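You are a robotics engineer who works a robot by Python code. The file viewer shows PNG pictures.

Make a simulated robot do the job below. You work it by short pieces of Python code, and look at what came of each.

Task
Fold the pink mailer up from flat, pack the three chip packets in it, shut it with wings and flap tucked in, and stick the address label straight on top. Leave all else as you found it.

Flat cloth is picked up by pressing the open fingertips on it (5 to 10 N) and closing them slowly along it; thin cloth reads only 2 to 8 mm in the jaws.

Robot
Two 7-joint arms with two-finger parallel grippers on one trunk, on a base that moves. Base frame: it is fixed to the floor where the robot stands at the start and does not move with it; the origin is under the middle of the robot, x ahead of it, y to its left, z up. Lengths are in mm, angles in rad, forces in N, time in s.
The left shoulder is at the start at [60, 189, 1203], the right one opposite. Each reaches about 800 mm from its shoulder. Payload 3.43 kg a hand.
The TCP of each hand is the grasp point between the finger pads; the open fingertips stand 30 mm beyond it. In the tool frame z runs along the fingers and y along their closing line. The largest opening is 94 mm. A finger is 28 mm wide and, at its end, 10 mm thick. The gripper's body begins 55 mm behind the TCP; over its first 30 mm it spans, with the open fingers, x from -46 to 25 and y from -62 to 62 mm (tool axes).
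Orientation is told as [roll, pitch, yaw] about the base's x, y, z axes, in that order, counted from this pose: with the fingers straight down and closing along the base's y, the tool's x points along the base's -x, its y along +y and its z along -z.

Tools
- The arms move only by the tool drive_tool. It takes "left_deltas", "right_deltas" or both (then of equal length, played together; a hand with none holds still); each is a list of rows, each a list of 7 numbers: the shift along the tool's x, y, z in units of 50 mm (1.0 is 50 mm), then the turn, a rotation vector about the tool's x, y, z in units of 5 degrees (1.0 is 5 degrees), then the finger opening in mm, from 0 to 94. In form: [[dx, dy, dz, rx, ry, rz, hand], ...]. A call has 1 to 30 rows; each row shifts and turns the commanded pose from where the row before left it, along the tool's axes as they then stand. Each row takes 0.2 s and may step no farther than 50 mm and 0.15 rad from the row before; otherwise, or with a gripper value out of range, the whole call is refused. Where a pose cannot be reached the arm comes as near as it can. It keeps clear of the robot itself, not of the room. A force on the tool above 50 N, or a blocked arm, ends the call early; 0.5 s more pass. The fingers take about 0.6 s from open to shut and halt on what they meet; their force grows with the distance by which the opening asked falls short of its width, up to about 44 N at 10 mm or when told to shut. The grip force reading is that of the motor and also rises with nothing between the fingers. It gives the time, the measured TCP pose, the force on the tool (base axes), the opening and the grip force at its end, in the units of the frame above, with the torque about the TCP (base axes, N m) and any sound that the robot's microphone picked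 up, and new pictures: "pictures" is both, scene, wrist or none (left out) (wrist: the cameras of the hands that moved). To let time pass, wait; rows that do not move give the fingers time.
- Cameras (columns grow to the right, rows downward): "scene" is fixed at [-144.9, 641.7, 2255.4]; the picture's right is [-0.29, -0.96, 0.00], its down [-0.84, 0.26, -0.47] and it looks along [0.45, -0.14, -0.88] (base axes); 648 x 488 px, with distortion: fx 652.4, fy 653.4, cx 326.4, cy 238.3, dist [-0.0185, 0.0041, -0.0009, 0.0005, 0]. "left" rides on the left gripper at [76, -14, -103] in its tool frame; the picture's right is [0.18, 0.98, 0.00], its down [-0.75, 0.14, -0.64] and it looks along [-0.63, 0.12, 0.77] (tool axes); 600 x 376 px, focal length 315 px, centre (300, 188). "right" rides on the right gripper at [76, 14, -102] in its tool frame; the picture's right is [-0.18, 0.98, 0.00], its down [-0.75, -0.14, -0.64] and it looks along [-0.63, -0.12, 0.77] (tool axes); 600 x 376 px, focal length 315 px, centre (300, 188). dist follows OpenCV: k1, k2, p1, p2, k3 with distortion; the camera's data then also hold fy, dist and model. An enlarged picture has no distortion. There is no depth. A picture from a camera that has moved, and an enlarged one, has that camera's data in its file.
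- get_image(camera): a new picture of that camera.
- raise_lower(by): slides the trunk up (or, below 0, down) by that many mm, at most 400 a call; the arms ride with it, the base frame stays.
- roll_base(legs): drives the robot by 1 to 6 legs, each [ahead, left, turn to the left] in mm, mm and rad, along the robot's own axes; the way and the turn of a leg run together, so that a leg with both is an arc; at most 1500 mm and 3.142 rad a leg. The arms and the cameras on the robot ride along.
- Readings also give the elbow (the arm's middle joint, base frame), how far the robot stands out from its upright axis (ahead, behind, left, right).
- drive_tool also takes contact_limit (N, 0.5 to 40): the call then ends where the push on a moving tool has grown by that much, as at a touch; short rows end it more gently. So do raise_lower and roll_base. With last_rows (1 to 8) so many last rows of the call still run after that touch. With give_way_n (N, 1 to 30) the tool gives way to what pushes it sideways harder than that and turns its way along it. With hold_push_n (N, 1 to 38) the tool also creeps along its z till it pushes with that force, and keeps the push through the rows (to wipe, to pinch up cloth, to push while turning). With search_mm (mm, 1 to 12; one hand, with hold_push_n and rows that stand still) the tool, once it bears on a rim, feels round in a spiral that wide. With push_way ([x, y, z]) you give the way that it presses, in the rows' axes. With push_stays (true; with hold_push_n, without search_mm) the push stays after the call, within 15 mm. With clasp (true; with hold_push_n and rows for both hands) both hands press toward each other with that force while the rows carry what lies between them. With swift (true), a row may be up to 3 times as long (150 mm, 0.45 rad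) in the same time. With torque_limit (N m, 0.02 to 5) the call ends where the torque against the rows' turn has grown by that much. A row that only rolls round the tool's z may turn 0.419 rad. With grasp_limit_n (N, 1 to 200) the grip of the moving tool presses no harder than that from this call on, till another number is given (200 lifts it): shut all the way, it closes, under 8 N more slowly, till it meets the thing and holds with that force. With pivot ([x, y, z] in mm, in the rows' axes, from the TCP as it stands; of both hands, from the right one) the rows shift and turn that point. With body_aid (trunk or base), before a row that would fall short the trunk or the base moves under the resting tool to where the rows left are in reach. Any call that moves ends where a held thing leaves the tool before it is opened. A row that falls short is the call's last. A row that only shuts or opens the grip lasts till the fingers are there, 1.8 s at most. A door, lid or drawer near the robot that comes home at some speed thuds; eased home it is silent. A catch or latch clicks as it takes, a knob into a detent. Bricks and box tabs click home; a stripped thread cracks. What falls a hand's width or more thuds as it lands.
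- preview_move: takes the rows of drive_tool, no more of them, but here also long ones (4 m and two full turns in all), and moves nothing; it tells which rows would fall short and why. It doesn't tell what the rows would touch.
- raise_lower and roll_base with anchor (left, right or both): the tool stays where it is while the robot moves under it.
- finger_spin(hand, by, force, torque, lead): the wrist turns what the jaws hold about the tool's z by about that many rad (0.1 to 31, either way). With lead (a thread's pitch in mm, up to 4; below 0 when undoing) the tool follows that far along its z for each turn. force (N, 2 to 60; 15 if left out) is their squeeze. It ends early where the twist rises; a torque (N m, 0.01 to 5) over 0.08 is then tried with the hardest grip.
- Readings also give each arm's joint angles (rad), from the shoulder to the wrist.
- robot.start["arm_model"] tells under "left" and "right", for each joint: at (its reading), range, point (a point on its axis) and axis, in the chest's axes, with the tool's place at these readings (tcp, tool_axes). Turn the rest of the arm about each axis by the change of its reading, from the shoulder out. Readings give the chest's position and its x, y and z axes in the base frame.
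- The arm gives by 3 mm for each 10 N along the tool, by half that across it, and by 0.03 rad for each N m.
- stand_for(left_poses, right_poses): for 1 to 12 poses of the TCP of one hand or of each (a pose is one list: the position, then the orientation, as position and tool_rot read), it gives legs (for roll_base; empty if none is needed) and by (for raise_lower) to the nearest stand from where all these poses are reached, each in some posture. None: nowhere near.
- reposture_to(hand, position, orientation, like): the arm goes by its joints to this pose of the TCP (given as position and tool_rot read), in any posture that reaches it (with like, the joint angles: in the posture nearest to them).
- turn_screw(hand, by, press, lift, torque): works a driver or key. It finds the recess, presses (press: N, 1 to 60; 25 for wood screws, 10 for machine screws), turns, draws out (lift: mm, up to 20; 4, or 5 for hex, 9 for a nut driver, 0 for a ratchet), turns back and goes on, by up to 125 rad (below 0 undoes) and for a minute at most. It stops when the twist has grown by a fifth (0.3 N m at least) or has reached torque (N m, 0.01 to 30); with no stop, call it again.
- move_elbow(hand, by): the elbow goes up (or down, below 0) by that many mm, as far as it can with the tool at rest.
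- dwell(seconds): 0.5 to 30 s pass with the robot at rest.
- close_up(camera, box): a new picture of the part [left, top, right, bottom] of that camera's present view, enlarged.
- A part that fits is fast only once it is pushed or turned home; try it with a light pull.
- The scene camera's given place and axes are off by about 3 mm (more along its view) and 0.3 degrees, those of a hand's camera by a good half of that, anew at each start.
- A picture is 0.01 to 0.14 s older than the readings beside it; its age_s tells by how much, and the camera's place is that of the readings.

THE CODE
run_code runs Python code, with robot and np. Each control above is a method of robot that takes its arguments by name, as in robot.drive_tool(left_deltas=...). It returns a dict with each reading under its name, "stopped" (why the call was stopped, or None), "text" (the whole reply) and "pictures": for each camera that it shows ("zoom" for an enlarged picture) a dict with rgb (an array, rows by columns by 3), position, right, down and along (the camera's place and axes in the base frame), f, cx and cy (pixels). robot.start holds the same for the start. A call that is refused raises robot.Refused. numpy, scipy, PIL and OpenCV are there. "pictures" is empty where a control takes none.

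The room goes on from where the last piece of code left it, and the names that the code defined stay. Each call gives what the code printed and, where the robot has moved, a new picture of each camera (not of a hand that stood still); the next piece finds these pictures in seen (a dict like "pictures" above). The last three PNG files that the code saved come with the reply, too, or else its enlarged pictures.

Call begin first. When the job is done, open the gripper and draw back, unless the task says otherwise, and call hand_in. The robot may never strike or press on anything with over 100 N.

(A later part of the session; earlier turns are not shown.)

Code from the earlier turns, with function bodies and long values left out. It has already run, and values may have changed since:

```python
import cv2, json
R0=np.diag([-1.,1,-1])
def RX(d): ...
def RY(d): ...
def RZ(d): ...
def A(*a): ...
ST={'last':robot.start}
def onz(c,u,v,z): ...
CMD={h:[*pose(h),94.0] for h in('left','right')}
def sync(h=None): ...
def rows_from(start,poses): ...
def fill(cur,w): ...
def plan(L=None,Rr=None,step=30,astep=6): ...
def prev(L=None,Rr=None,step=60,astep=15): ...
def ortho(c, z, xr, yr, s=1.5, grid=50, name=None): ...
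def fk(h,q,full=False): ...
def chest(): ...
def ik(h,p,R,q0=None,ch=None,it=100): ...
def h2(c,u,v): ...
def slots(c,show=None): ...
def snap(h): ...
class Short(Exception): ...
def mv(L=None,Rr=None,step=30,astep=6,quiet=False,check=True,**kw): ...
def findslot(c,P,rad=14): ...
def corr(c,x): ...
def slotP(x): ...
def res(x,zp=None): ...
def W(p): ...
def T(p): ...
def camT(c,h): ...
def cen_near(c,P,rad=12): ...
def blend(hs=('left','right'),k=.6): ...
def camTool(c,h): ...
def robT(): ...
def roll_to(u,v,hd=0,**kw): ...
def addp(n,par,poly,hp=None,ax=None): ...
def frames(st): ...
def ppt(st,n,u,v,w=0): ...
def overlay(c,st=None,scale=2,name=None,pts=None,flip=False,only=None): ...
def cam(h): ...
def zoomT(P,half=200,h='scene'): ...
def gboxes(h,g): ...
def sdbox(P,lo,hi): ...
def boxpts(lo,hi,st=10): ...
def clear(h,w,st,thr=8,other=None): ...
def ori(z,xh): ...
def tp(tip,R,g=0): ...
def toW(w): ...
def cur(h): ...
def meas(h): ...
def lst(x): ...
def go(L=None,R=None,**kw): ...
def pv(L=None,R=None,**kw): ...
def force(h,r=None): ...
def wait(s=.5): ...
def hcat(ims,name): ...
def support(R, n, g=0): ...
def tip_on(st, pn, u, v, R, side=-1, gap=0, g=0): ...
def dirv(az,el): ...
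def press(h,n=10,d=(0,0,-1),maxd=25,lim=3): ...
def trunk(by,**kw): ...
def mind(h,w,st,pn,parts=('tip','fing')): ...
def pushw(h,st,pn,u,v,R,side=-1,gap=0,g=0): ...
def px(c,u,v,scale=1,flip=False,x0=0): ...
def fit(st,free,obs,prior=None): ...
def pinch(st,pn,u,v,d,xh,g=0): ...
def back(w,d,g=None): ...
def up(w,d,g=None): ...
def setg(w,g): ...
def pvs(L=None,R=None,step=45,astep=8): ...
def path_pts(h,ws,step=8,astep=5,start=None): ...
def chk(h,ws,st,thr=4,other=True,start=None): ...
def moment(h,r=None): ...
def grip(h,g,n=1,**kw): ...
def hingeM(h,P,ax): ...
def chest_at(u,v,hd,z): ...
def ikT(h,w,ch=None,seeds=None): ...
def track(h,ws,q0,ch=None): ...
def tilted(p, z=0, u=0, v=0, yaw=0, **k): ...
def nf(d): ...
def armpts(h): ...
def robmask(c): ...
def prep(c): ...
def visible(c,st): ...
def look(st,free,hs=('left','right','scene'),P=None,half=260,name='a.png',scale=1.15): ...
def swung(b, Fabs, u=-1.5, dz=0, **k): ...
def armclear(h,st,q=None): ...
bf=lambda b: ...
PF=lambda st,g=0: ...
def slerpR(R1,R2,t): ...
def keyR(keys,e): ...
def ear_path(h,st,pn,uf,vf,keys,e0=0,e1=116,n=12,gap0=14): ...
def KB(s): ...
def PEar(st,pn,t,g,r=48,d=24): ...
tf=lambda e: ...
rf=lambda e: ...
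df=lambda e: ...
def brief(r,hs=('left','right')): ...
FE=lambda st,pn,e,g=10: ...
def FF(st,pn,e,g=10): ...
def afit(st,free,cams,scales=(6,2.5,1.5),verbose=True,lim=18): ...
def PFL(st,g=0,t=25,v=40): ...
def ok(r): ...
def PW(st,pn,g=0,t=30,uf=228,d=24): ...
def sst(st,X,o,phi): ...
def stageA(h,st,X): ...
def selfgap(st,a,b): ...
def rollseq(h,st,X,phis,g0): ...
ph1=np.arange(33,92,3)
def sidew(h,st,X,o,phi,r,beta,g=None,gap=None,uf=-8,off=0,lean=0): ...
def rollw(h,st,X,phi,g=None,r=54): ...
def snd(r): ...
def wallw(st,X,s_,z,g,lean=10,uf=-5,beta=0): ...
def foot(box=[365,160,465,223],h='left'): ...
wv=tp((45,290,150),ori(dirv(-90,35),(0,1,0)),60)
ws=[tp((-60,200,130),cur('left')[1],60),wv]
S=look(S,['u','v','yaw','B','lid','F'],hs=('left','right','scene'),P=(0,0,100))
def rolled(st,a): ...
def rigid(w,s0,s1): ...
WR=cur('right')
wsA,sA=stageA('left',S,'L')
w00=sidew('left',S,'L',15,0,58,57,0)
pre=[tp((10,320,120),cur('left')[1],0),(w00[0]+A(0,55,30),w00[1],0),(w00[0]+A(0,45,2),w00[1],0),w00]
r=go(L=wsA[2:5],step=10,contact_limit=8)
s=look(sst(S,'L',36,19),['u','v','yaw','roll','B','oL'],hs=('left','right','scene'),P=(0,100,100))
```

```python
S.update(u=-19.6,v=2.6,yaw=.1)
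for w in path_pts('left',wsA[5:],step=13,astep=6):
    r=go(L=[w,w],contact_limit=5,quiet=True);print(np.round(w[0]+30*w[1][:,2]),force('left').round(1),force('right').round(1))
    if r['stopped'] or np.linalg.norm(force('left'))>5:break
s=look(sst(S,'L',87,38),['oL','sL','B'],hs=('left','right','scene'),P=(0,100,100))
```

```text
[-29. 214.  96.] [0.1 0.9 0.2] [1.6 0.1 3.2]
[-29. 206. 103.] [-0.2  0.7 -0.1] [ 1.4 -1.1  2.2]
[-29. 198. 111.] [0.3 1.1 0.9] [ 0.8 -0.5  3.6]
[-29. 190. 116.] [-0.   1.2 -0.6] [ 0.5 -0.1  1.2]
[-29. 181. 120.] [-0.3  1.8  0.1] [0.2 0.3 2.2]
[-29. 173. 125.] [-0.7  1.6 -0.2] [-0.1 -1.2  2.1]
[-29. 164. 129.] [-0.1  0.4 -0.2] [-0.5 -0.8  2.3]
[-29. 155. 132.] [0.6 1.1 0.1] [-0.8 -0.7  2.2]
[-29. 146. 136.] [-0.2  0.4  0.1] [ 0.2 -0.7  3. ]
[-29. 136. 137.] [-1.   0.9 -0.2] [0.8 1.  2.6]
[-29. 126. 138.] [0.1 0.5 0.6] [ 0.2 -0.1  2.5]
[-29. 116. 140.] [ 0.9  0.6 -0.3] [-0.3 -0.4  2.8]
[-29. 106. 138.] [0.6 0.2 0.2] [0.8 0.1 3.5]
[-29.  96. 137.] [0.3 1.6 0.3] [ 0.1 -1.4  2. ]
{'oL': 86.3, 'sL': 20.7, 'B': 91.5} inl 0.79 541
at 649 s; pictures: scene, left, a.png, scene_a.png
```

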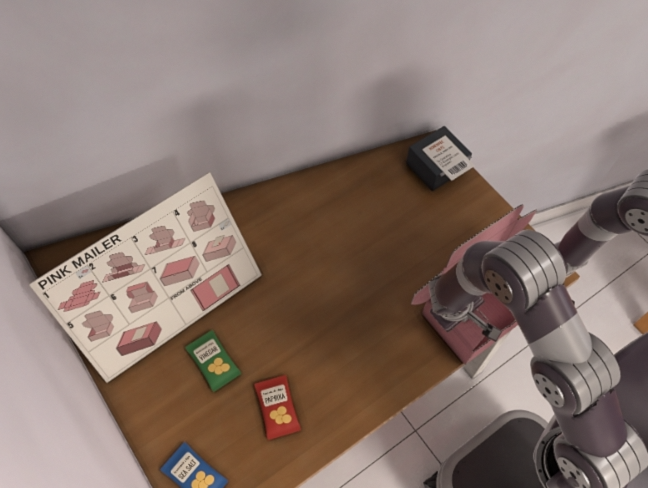

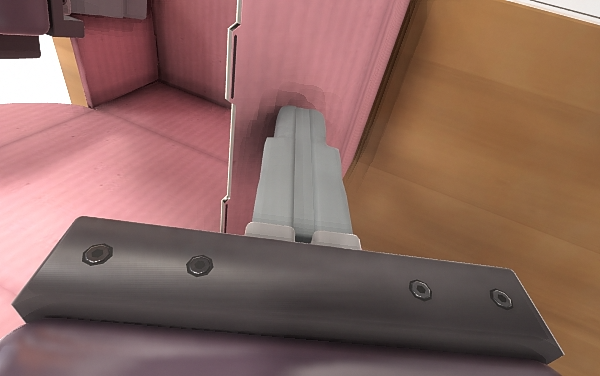

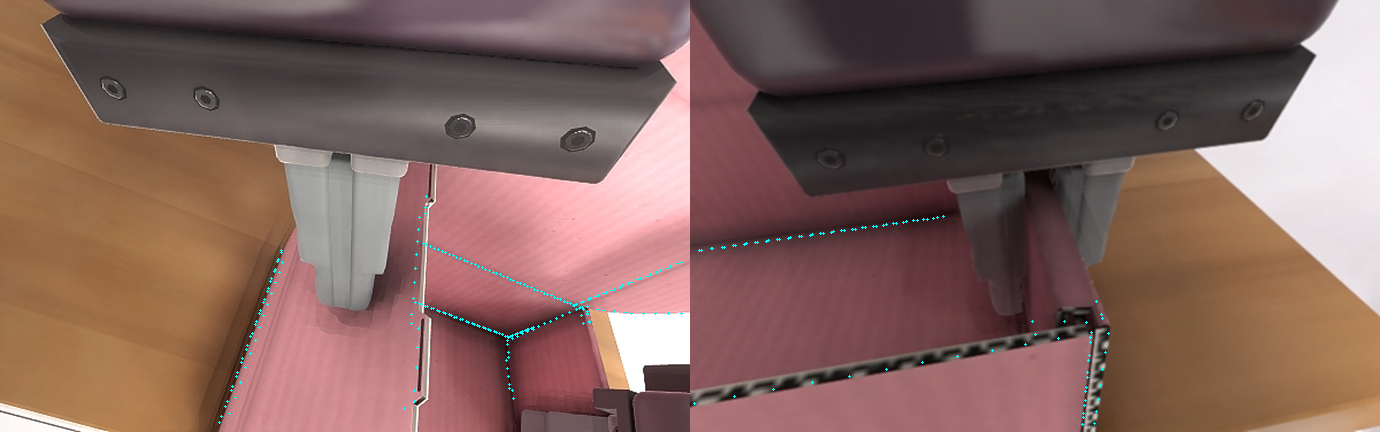

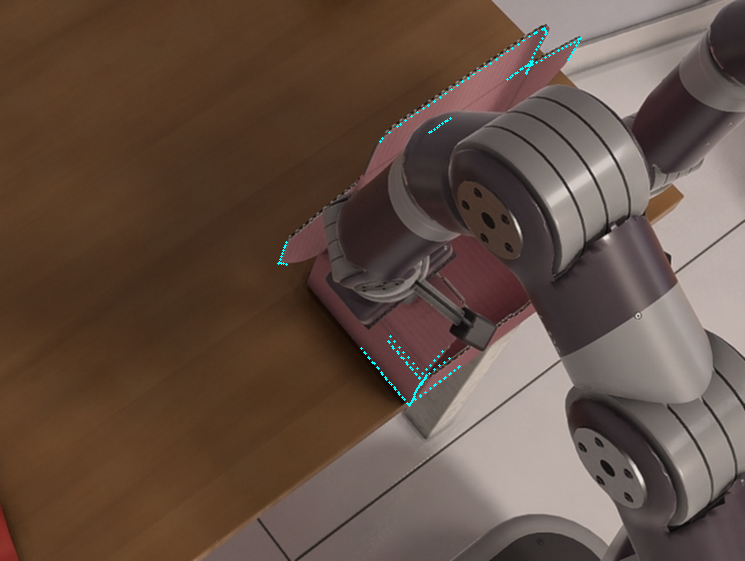

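```python
GAP=[16,16,11,6,4,3.5,3.5,3.5,3.5,3.5]
ws1=rollseq('left',S,'L',ph1,0);ph2=np.arange(93,163,3);ws2=rollseq('left',S,'L',ph2,ws1[-1][2])
print([{k:v for k,v in clear('left',w,None,3,cur('right')).items()} for w in (ws1+ws2)[::6]],pvs(L=(ws1+ws2)[::2]))
ok(go(L=ws1[:10],contact_limit=9));wait(8)
ok(go(L=ws1[10:],contact_limit=9))
r=go(L=ws2[:9],contact_limit=8);brief(r,('right',));ca=cam('left');ok(r)
for w in ws2[9:]:
    r=go(L=[setg(w,CMD['left'][2]),w],contact_limit=9,quiet=True);print(round(w[2]),force('left').round(1),end=';')
    if r['stopped'] or np.linalg.norm(force('left'))>8:break
hcat([overlay(ca,None,1.15,flip=True),overlay(cam('left'),None,1.15,flip=True)],'a.png')
```

```text
[{}, {}, {}, {}, {}, {}, {}, {}] ok
t=652.0 stop=None
  left: tip=[-25.5 104.5 111.2] err=[0.4 1.2 2.7] 0.2deg F=[-0.7  1.8  1.9] w=63.6 q=[-0.07  0.55  0.52  1.98 -1.18 -0.32  1.28]
t=662.6 stop=None
  left: tip=[-24.1  92.9  84.3] err=[0.7 0.  0. ] 0.2deg F=[0.9 0.3 2.4] w=63.5 q=[-0.16  0.44  0.89  1.77 -0.57 -0.37  0.77]
t=664.9 stop=None
  left: tip=[-24.7  93.5  66.6] err=[0.1 1.  2.4] 0.2deg F=[0.4 0.5 2.7] w=57.6 q=[-0.27  0.41  1.03  1.62 -0.11 -0.26  0.4 ]
t=664.9 stop=None
  right: tip=[ -26.3 -107.8   22.2] err=[0.4 0.7 1.2] 0.3deg F=[-0.8  0.4  3.3] w=13.2 q=[-0.25  0.55  1.06  1.45  0.42 -0.12 -0.17]
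58 [ 0.3 -0.4  1.3];58 [-0.4 -0.7  1.9];54 [ 0.7 -0.1  1.4];54 [ 0.2 -0.7  0.8];54 [-0.2 -1.3  1.4];50 [ 0.6 -1.9  1.1];50 [ 0.5 -1.4  0.8];46 [ 0.9 -2.3  1.9];46 [-0.3 -1.2  2.6];42 [-0.6 -0.4  2.1];42 [ 0.3 -0.2  2.3];38 [-0.4 -1.6  1. ];38 [-0.9 -0.4  1.3];33 [-0.8 -2.   1.6];33 [ 0.7 -1.5  1.8];
at 677 s; pictures: scene, left, a.png
```

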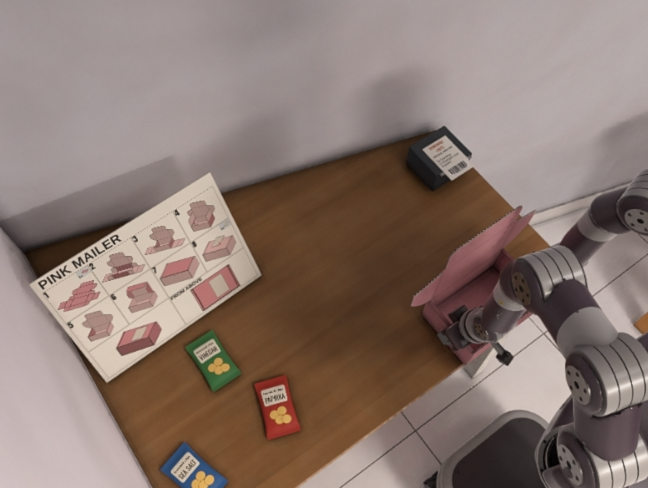

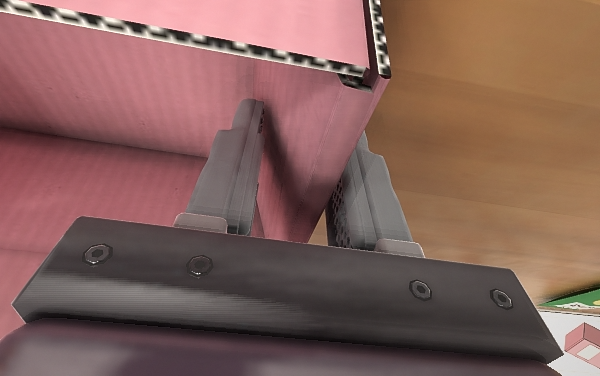

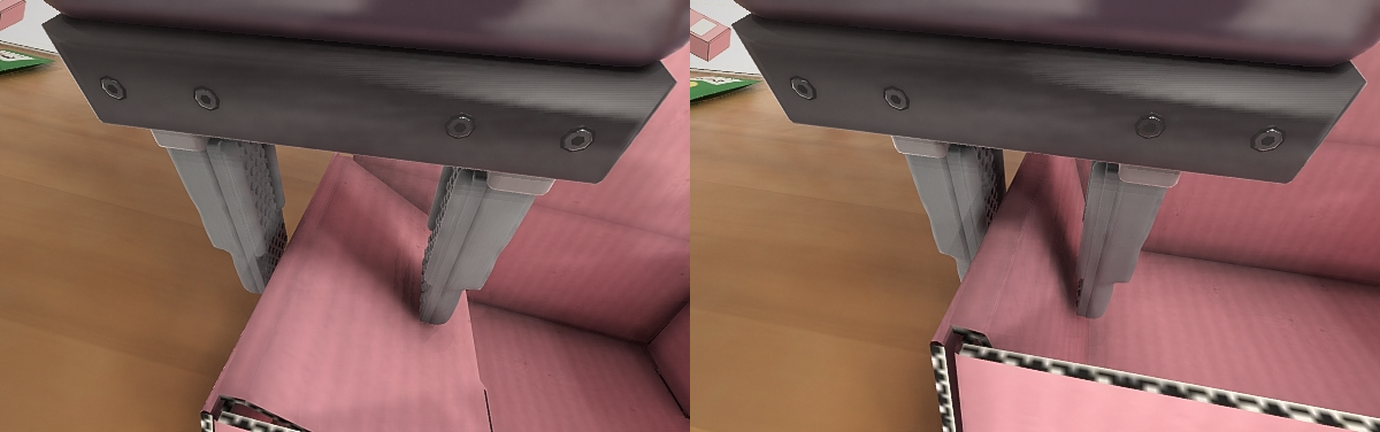

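```python
S=sst(S,'L',90,180)
ok(go(L=[wallw(S,'L',101.5,28,37,15),wallw(S,'L',101,20,41,12),wallw(S,'L',101,13,41,10),wallw(S,'L',101,13,41,10)],contact_limit=8))
for g,s_ in((34,103),(29,104.5),(24,106),(19,107.5),(12,109),(5,109.5)):
    r=go(L=[wallw(S,'L',s_,13,CMD['left'][2]),wallw(S,'L',s_,13,g),wallw(S,'L',s_,13,g)],quiet=True,contact_limit=15)
    print(g,r['left_width'],r['left_grip_force'],force('left').round(1),force('right').round(1),snd(r))
    if r['stopped'] or np.linalg.norm(force('left'))>15:break
overlay(cam('left'),None,1.3,'a.png',flip=True)
```

```text
t=678.5 stop=None
  left: tip=[-24.8 104.3  13.9] err=[-0.1  0.6  0.9] 0.2deg F=[ 0.  -0.9  0.3] w=40.7 q=[-0.29  0.71  0.83  1.54  0.45 -0.12 -0.17]
34 34.2 2.6 [-0.1 -5.7  0.2] [-0.1  4.5  2.2] []
29 30.7 5.9 [ 0.1 -8.1  1. ] [-0.1  7.5  1.6] []
24 26.8 10.4 [-0.7 -6.7  3.2] [0. 7. 2.] []
19 21.3 9.6 [-0.4 -4.6  2.6] [-0.2  5.1  1.8] []
12 15.1 15.3 [ 0.1 -3.2  3.6] [-0.6  3.1  2.1] []
5 12.9 34.1 [ 1.3 -2.4  5. ] [-0.4  2.5  2.4] []
at 685 s; pictures: scene, left, a.png
```

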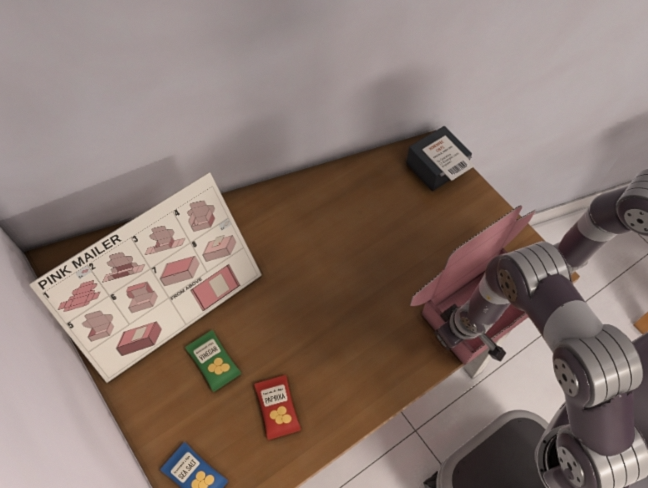

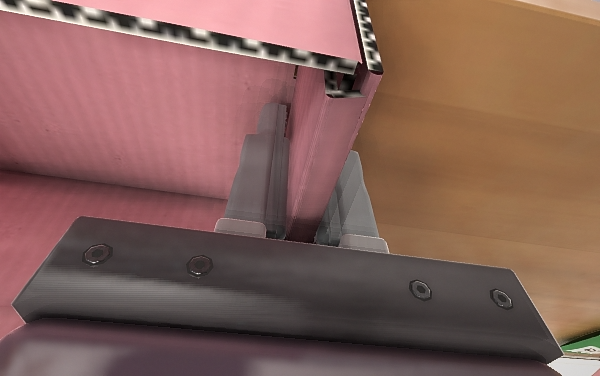

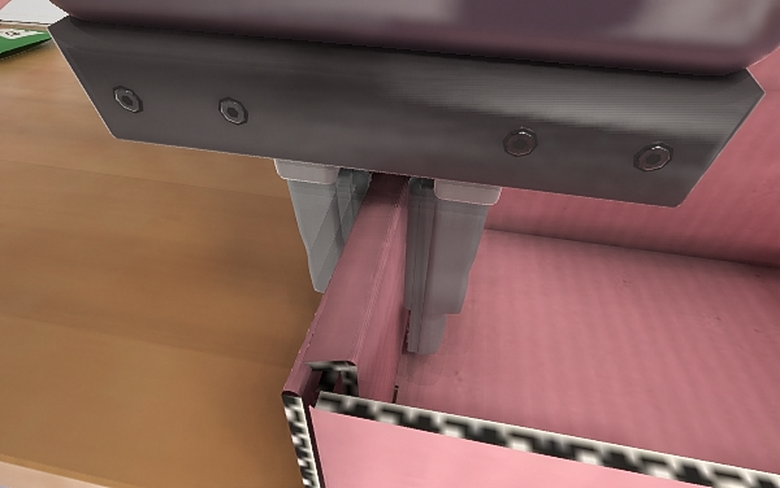

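```python
go(L=[wallw(S,'L',109,13,34,10)]*3,quiet=True)
ok(go(L=[wallw(S,'L',113,13,36,8,-12,-5)]*2,contact_limit=8));blend(('left',))
for g in(28,24,20,16.5,13):
    r=go(L=[wallw(S,'L',113.5,13,g,8,-12,-5)]*3,quiet=True)
    print(g,r['left_width'],r['left_grip_force'],force('left').round(1),snd(r))
    if snd(r) or np.linalg.norm(force('left'))>15:break
for z in(11.5,10,8.5,7,5.5,5.5,10):
    r=go(L=[wallw(S,'L',113.5,z,13,8,-12,-5)]*3,quiet=True)
    m=meas('left');print(z,(m[0]+30*m[1][:,2]).round(1),r['left_width'],r['left_grip_force'],force('left').round(1),snd(r))
    if snd(r) or np.linalg.norm(force('left'))>24:break
overlay(cam('left'),None,1.3,'a.png',flip=True)
```

```text
t=688.2 stop=None
  left: tip=[-30.3 116.1  13.1] err=[1.4 0.3 0.1] 0.5deg F=[-0.3 -0.7  0.7] w=36.0 q=[-0.32  0.92  0.45  1.79  0.81 -0.18 -0.51]
28 28.5 1.4 [ 0.5 -2.4  0.8] []
24 25.0 1.6 [ 0.3 -2.9  0.1] []
20 20.1 1.6 [ 0.6 -3.4  0.1] []
16.5 16.9 3.7 [ 0.3 -2.8  0.3] []
13 16.3 12.6 [ 0.4 -2.   0.9] []
11.5 [-30.5 115.9  14.2] 16.4 13.4 [-0.1 -0.2  2.4] []
10 [-30.3 115.8  14.1] 16.4 13.4 [-0.3  0.9  6.4] []
8.5 [-30.3 115.7  14. ] 16.4 13.4 [-1.2 -0.5 12. ] []
7 [-30.4 115.8  13. ] 16.3 13.9 [-1.3 -0.7 14.7] []
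5.5 [-30.1 114.7  13. ] 16.3 13.3 [-1.6 -0.  17.7] ['heard: click, click']
at 696 s; pictures: scene, left, a.png
```

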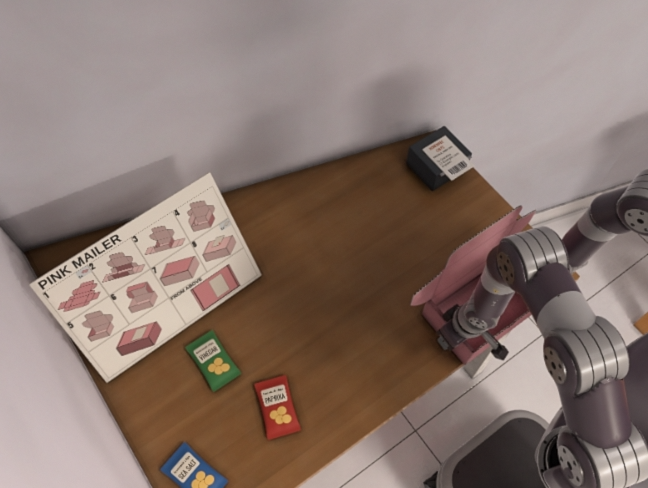

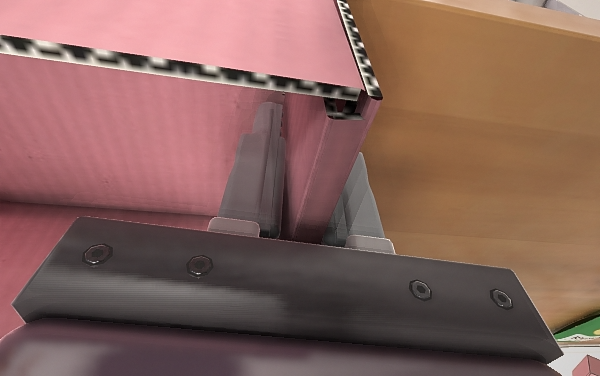

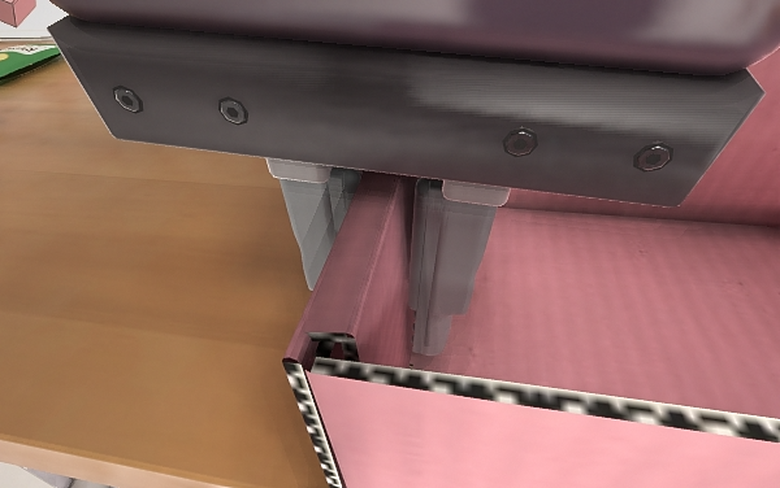

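```python
go(L=[wallw(S,'L',113.5,11,13,8,-12,-5)]*2,quiet=True)
r=go(L=[wallw(S,'L',112.5,11.5,34,8,-12,-5)]*3,quiet=True);print(snd(r))
ok(go(L=[wallw(S,'L',110,20,34,8,-12,0),wallw(S,'L',110,125,34,8,-20,0)],step=12,contact_limit=6))
ok(go(L=tp((-40,230,150),ori(dirv(-60,60),(-.5,.8,0)),60),step=20))
c=cur('right');w=(c[0]+A(24,0,1.5),c[1],0)
ok(go(R=w,step=6,contact_limit=8))
r=go(R=[up(w,-.5,34)]*3,grasp_limit_n=200,quiet=True);print(snd(r))
ok(go(R=up(cur('right'),105),step=12,contact_limit=6))
ok(go(R=tp((-20,-230,150),ori(dirv(70,55),(-.5,-.8,0)),60),step=20));blend()
S=look(dict(S,u=S['u']+24),['u','v','yaw','B','lid','F','oL','oR'],hs=('left','right','scene'),P=(0,0,100),half=200)
```

```text
[]
t=702.5 stop=None
  left: tip=[-38.8 113.1 125.3] err=[0.9 0.5 0.3] 0.3deg F=[ 0.5  0.  -0.7] w=33.8 q=[-0.27  0.73  0.08  2.23  0.81 -0.06 -0.55]
t=705.8 stop=None
  left: tip=[-39.4 229.8 152.4] err=[ 0.6 -0.2  2.4] 0.2deg F=[0.3 0.6 0.3] w=60.2 q=[ 0.47 -0.09  1.51  1.24  0.92  0.68 -2.27]
t=707.2 stop=None
  right: tip=[  -4.3 -107.4   23.6] err=[-1.5  1.2  1.2] 0.3deg F=[ 0.2  0.3 -0.9] w=13.2 q=[-0.24  0.67  0.91  1.45  0.49 -0.11 -0.26]
[]
t=712.8 stop=None
  right: tip=[  -4.4 -106.2  129.2] err=[-1.7  2.4  2.3] 0.3deg F=[-0.6 -0.2 -0.2] w=34.1 q=[-0.24  0.66  0.28  2.04  0.79 -0.07 -0.56]
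t=715.6 stop=None
  right: tip=[ -20.4 -228.3  151.4] err=[-0.5  1.5  1.2] 0.5deg F=[-0.5  0.3 -0.4] w=60.1 q=[ 0.52  0.11  1.45  1.05  0.86  0.86 -2.17]
{'u': 2.6, 'v': 4.8, 'yaw': 0.5, 'B': 91.0, 'lid': 0.1, 'F': 90.8, 'oL': 90.3, 'oR': 88.9} inl 0.87 1842
at 716 s; pictures: scene, right, left, a.png, scene_a.png
```

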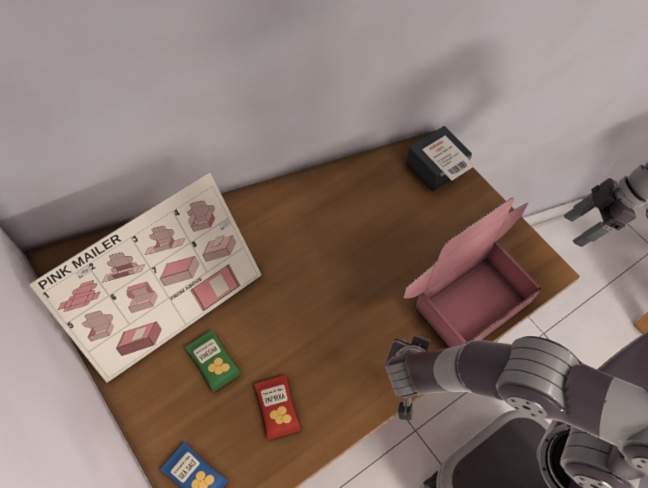

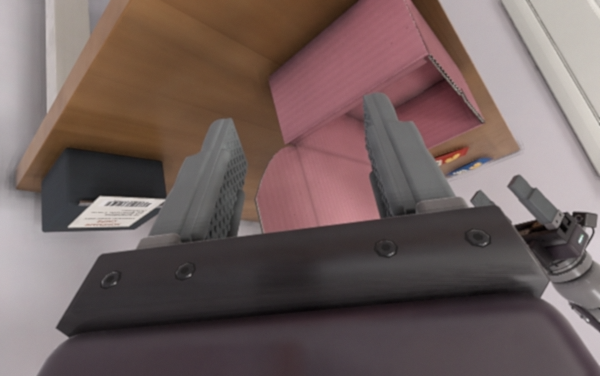

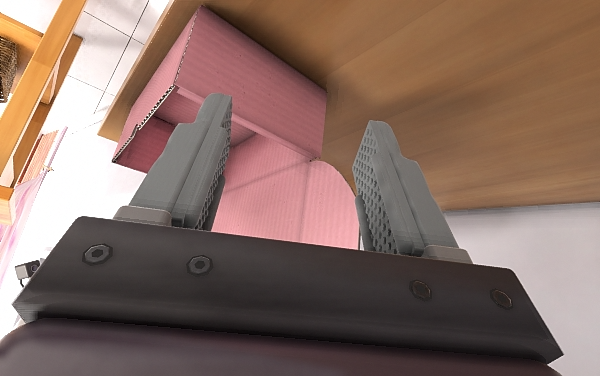

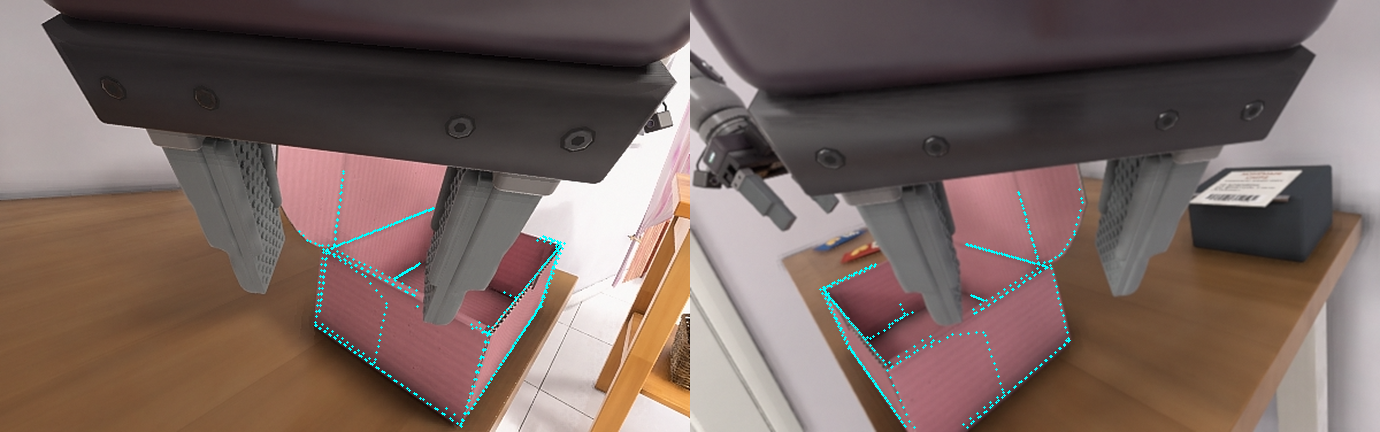

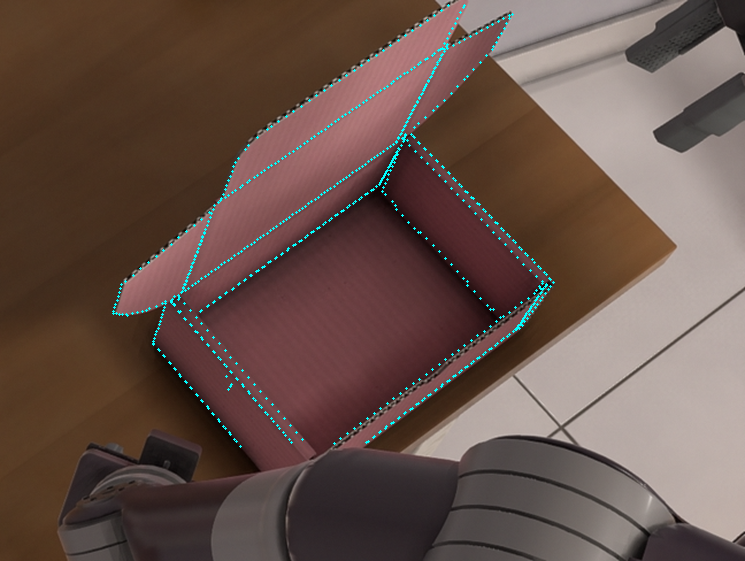

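```python
zp=camT(robot.close_up(camera='scene',box=[110,315,340,488])['pictures']['zoom'],'scene')
ortho(zp,8,(-130,420),(380,900),s=1.8,name='a.png')
```

```text
at 716 s; pictures: a.png
```

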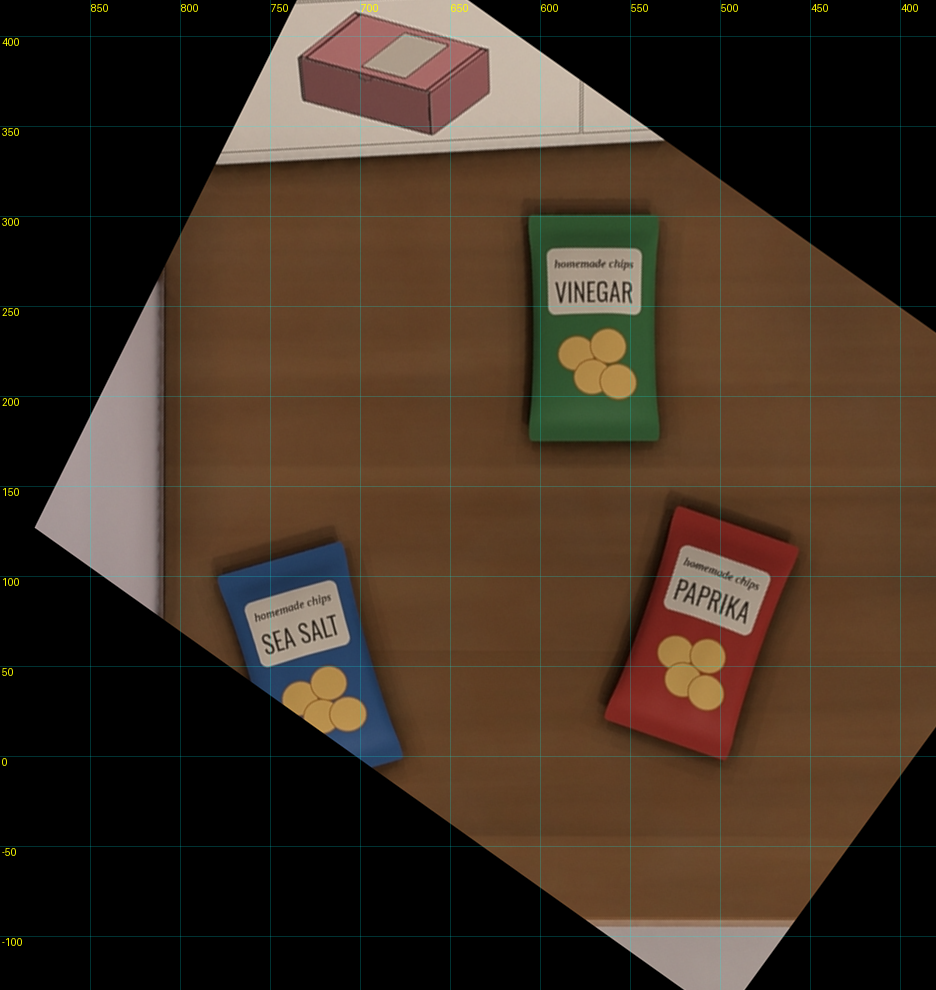

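```python
ok(go(L=tp((-70,200,170),R0,94),R=tp((-120,-220,170),R0,60),step=30))
roll_to(-380,370,0)
PK={'paprika':(68.5,510.5,-18.7),'vinegar':(238,570,0),'salt':(50,727.5,16)}
def above(k,z,lean=0,g=94):
    u,v,y=PK[k];return tp((u,v,z),RZ(y)@RY(-lean)@R0,g)
w=above('paprika',110);ok(go(L=(w[0]+A(25,0,0),w[1],94)));blend()
def pkrect(k,z=9):
    u,v,y=PK[k];return np.array([RZ(y)@A(a*62.5,b*36,0)+A(u,v,z) for a in(-1,1) for b in(-1,1)]+[A(u,v,z)])
overlay(cam('left'),None,1.6,'a.png',pts=pkrect('paprika'),flip=True)
```

```text
t=719.0 stop=None
  left: tip=[-70.  201.  169.7] err=[-0.1  1.  -0.3] 0.3deg F=[ 0.8 -0.2  0.4] w=94.0 q=[ 0.02  0.31  0.7   1.9  -0.    0.23 -0.03]
  right: tip=[-120.  -217.9  170.4] err=[-0.2  2.2  0.4] 0.4deg F=[ 0.  -0.3 -0.5] w=60.1 q=[ 0.14  0.19  0.78  2.06 -0.01  0.1  -0.12]
robot (array([-379.386,  371.371]), np.float64(0.23850119341850018)) None ['stops so far: 1, the hardest at 51 N']
t=724.0 stop=None
  left: tip=[ 92.  510.9 110.6] err=[-1.5  0.3  0.6] 0.3deg F=[0.3 0.  0.4] w=94.0 q=[-0.13  0.73  0.55  1.43  0.    0.43 -0.2 ]
at 724 s; pictures: scene, right, left, a.png
```

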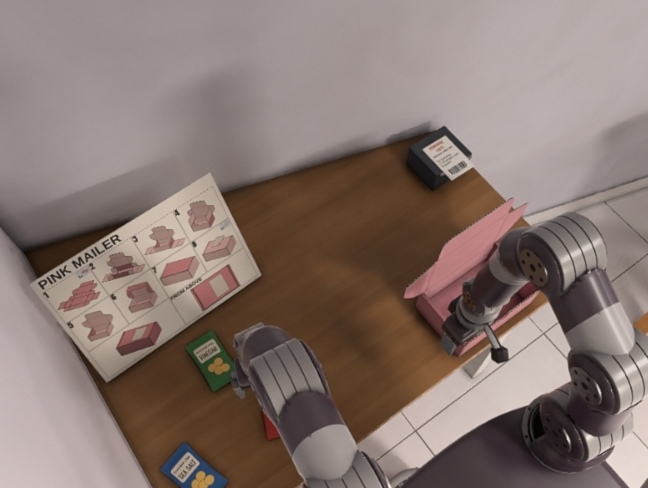

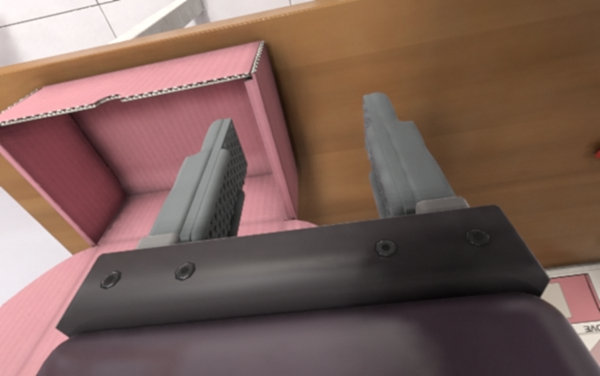

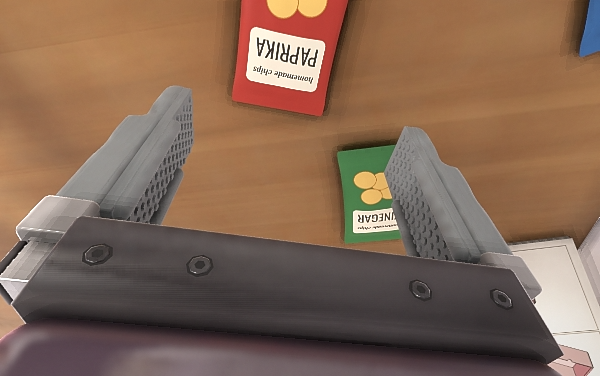

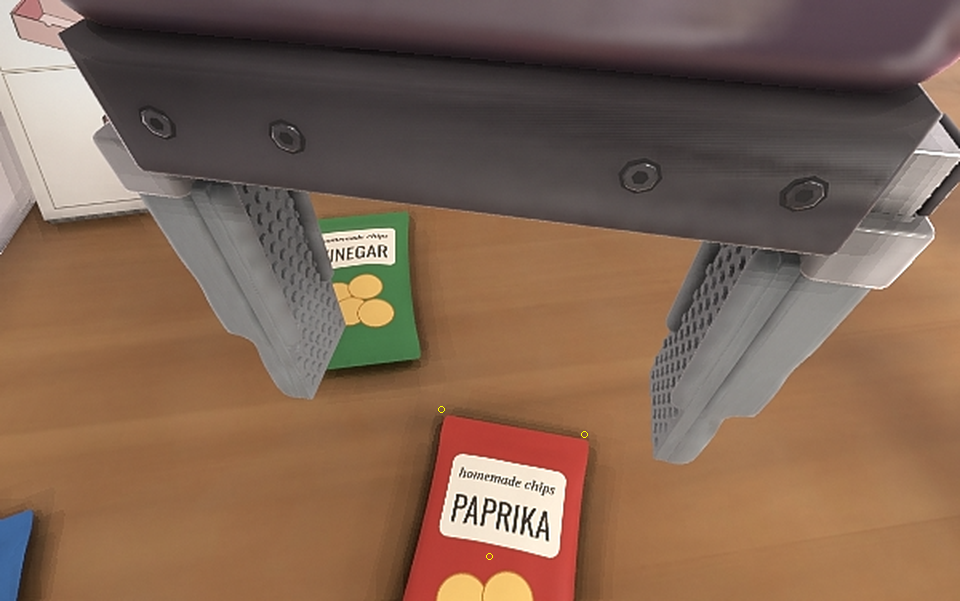

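```python
c=cam('left');print(onz(c,233,100,9),onz(c,322,115,9),pkrect('paprika')[2:4])
for k in PK: PK[k]=(PK[k][0]-3,PK[k][1]-1.5,PK[k][2])
ok(go(L=above('paprika',40),step=20));blend(('left',))
ok(go(L=above('paprika',3.5),step=6,contact_limit=5))
r=grip('left',0,3,grasp_limit_n=6);wait(1.5);print(ST['last']['left_width'],ST['last']['left_grip_force'],snd(r),snd(ST['last']))
r=go(L=up(cur('left'),40),step=8);wait(.5);print(force('left'),ST['last']['left_width'])
overlay(cam('left'),None,1.3,'a.png',flip=True)
```

```text
[113.159 456.159   9.   ] [135.482 523.486   9.   ] [[116.159 456.362   9.   ]
 [139.243 524.561   9.   ]]
t=725.3 stop=None
  left: tip=[ 67.2 508.2  41.7] err=[ 1.7 -0.8  1.7] 0.3deg F=[-0.5  1.1 -0.4] w=94.0 q=[-0.15  0.84  0.62  1.4   0.    0.27 -0.19]
t=727.1 stop=None
  left: tip=[ 65.  508.    4.9] err=[-0.5 -1.   1.4] 0.3deg F=[ 0.  -0.9 -0.3] w=94.0 q=[-0.14  0.96  0.63  1.32  0.    0.24 -0.2 ]
t=729.5 stop=None
  left: tip=[ 65.  508.3   4.8] err=[-0.5 -0.7  1.3] 0.3deg F=[-0.3 -0.   0.6] w=70.9 q=[-0.14  0.96  0.62  1.32 -0.01  0.24 -0.18]
70.9 4.0 [] []
t=732.4 stop=None
  left: tip=[ 64.4 508.   43.2] err=[-1.1 -1.  -0.3] 0.3deg F=[-0.6 -0.2  0. ] w=70.9 q=[-0.15  0.84  0.63  1.4  -0.01  0.27 -0.18]
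[-0.196 -0.019 -0.16 ] 70.9
at 733 s; pictures: scene, left, a.png
```

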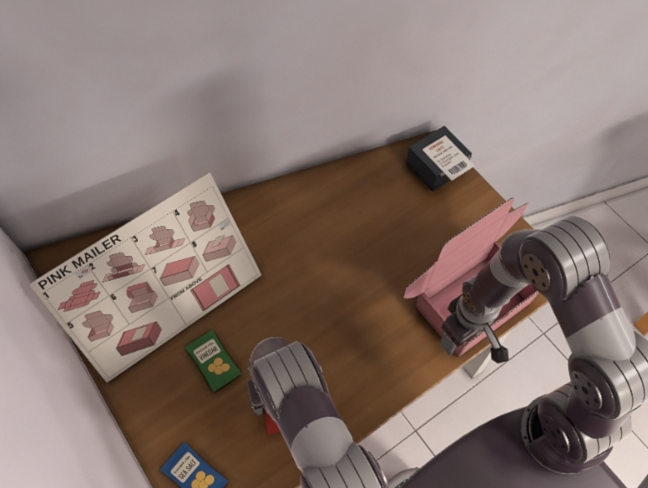

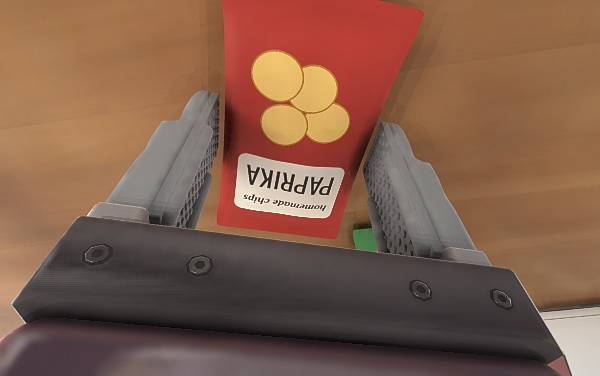

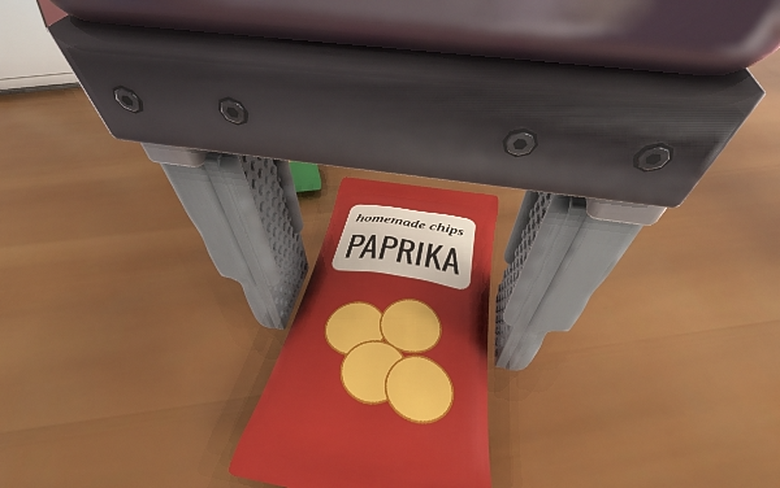

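```python
def inbox(uf,vf,z,g):
    Rb,tb=frames(S)['base'];return tp(Rb@A(uf,vf,z)+tb,Rb@R0,g)
ok(go(L=[up(cur('left'),85),tp((-10,500,128),R0,0)],step=20))
roll_to(-395,20,0);blend()
ok(go(L=inbox(-5,-44,120,0),step=20));blend(('left',))
S=look(S,['u','v','yaw'],hs=('left','right','scene'),P=(0,0,100),half=200);print(ST['last']['left_width'])
```

```text
t=735.3 stop=None
  left: tip=[-13.2 500.5 127.4] err=[-3.3  0.4 -0.6] 0.6deg F=[0.6 0.5 0.4] w=70.9 q=[-0.21  0.42  0.72  1.81 -0.02  0.2   0.21]
robot (array([-392.502,   20.396]), np.float64(0.06661385487925386)) None ['stops so far: 1, the hardest at 51 N']
t=739.9 stop=None
  left: tip=[ -3.2 -37.9 121.6] err=[-1.2  1.3  1.6] 0.2deg F=[-0.1 -0.3 -0.9] w=70.9 q=[-0.65  0.68  0.55  1.45 -0.    0.46  0.65]
{'u': 1.9, 'v': 3.8, 'yaw': 0.2} inl 0.87 1123
70.9
at 740 s; pictures: scene, right, left, a.png, scene_a.png
```

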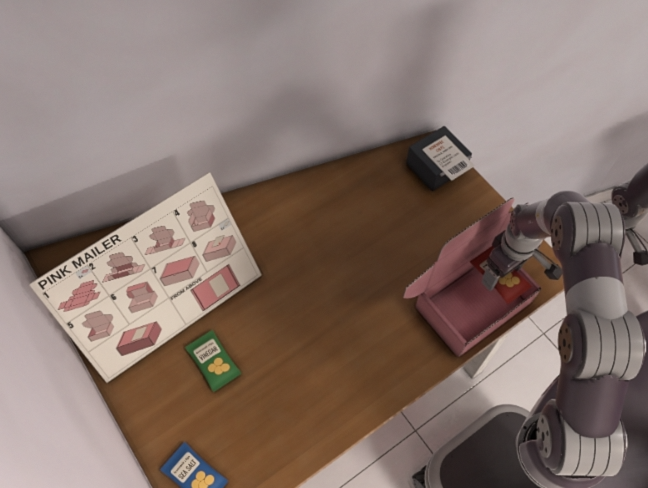

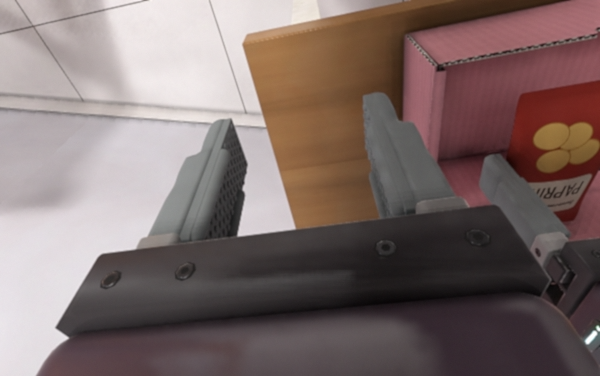

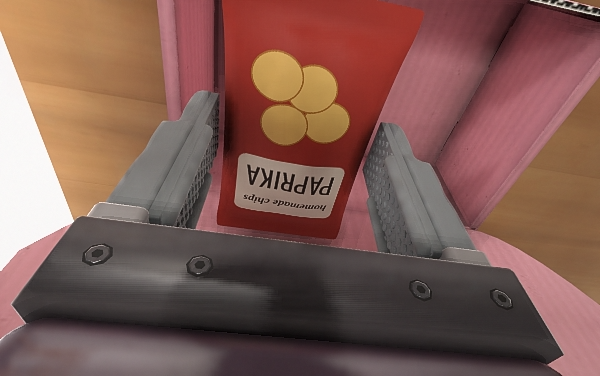

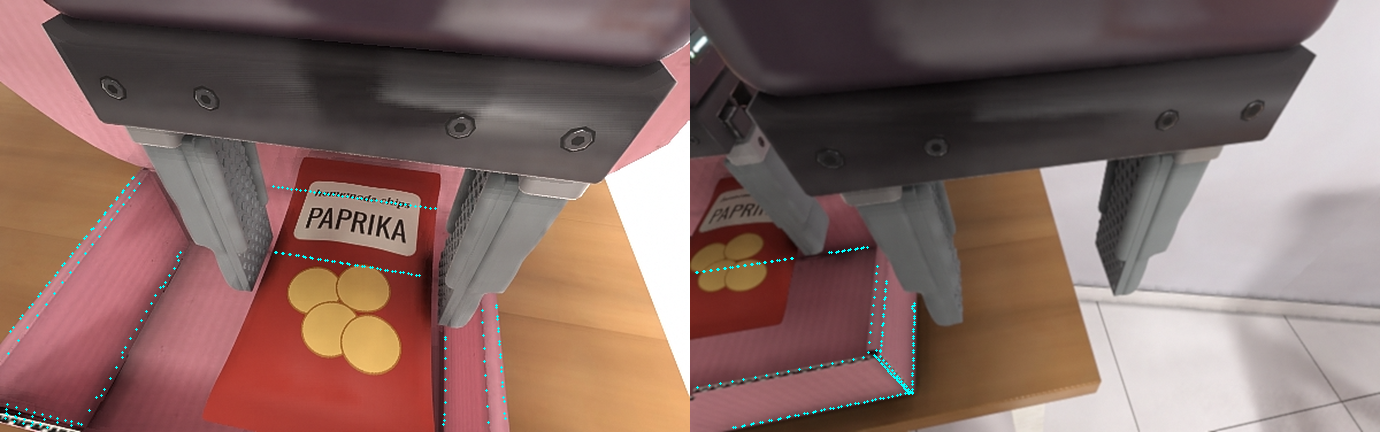

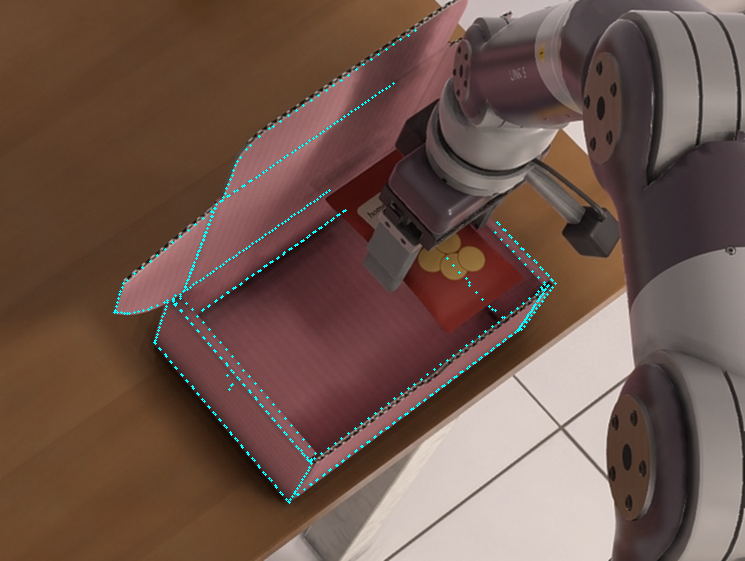

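```python
c=cam('left');m=meas('left');tipm=m[0]+30*m[1][:,2]
print([np.round(onz(c,u,v,tipm[2]+4.5)-tipm,1) for u,v in((216,224),(336,240),(424,8))])
ok(go(L=[inbox(1,-45,110,0),inbox(1,-45,60,0),inbox(4,-45,30,0)],step=8,contact_limit=4))
r=go(L=[inbox(4,-45,8,0)],step=3,contact_limit=3)
r=grip('left',79,3,grasp_limit_n=6);print(snd(r))
ok(go(L=[up(cur('left'),30),inbox(-5,-45,125,79)],step=10,contact_limit=4))
s=look(S,[],hs=('left','scene'),P=(0,0,100),half=200)
```

```text
[array([ 62. , -36.7,   4.5]), array([62.5, 33.8,  4.5]), array([-61.3,  31.6,   4.5])]
t=744.0 stop=None
  left: tip=[  6.8 -41.4  30.3] err=[ 0.8 -0.2  0.3] 0.2deg F=[0.2 0.2 0.3] w=70.9 q=[-0.64  0.96  0.55  1.25 -0.    0.37  0.64]
t=745.9 stop=None
  left: tip=[  5.4 -41.1   7. ] err=[-0.6  0.  -1. ] 0.2deg F=[-0.5 -0.  -0.7] w=70.9 q=[-0.64  1.03  0.55  1.2  -0.    0.36  0.64]
t=746.9 stop=None
  left: tip=[  5.6 -41.5   7.3] err=[-0.4 -0.3 -0.7] 0.2deg F=[0.  0.1 0.2] w=78.9 q=[-0.64  1.03  0.55  1.2  -0.    0.36  0.65]
[]
t=752.0 stop=None
  left: tip=[ -3.5 -40.4 125.3] err=[-0.5  0.8  0.3] 0.2deg F=[-0.2 -0.7 -0.5] w=78.9 q=[-0.65  0.67  0.55  1.45 -0.    0.47  0.65]
at 752 s; pictures: scene, left, a.png, scene_a.png
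```

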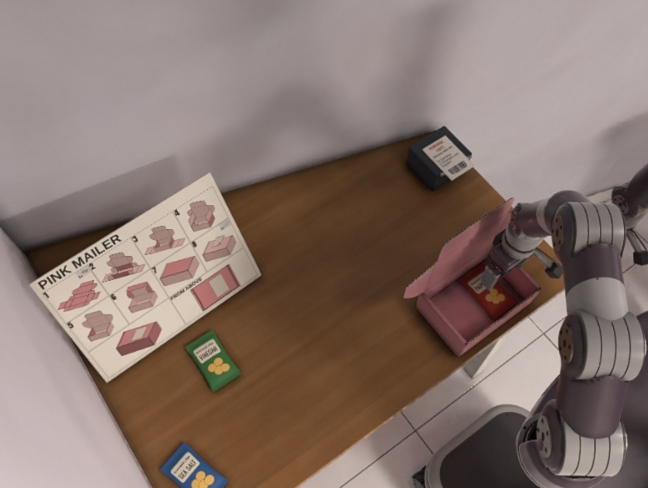

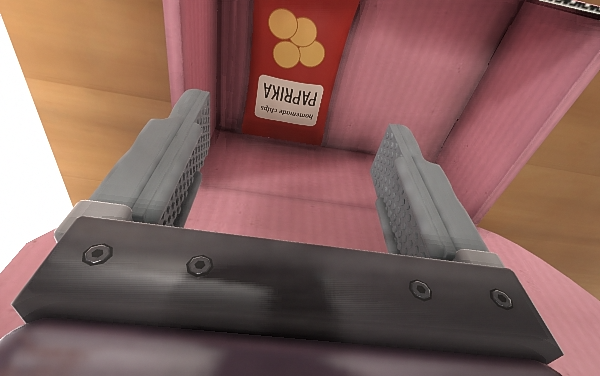

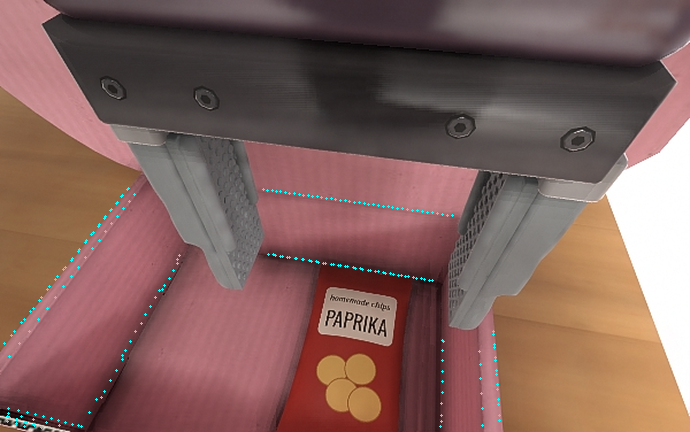

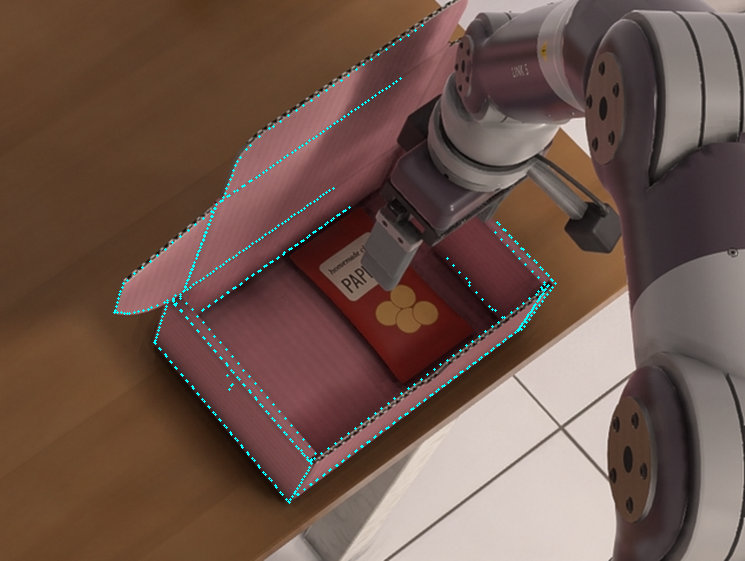

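```python
ok(go(L=tp((-30,150,140),R0,90),step=30))
roll_to(-380,370,0);blend()
w=above('salt',100,g=90);ok(go(L=(w[0]+w[1]@A(15,0,0),w[1],90)));blend(('left',))
c=cam('left');overlay(c,None,1.6,'a.png',pts=pkrect('salt'),flip=True)
def seg(c,k):
    f=c['rgb'].astype(float)
    m={'salt':(f[...,2]>f[...,0]+25),'vinegar':(f[...,1]>f[...,0]+15)&(f[...,1]>f[...,2]+10)}[k]
    m=cv2.morphologyEx(m.astype(np.uint8),cv2.MORPH_OPEN,np.ones((3,3)));ys,xs=np.nonzero(m)
    P=np.array([onz(c,x,y,9) for x,y in zip(xs[::3],ys[::3])])[:,:2];P=P[np.linalg.norm(P-np.array(PK[k][:2]),axis=1)<100]
    return cv2.minAreaRect(P.astype(np.float32))
print(seg(c,'salt'))
```

```text
t=754.0 stop=None
  left: tip=[-29.8 151.1 138.4] err=[ 0.2  1.2 -1.6] 0.3deg F=[-0.3 -0.2 -0.1] w=90.0 q=[-0.19  0.38  0.72  1.82  0.02  0.22  0.18]
robot (array([-388.44,  376.16]), np.float64(0.8114589885493224)) None ['stops so far: 1, the hardest at 51 N']
t=758.8 stop=None
  left: tip=[ 33.2 720.7  99.9] err=[ 0.6 -1.  -0.1] 0.3deg F=[-0.3  0.5  0. ] w=90.0 q=[ 0.4   0.68  0.61  1.48  0.    0.37 -0.13]
((47.01860427856445, 724.9805908203125), (123.8346176147461, 71.0319595336914), 16.090248107910156)
at 759 s; pictures: scene, right, left, a.png
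```

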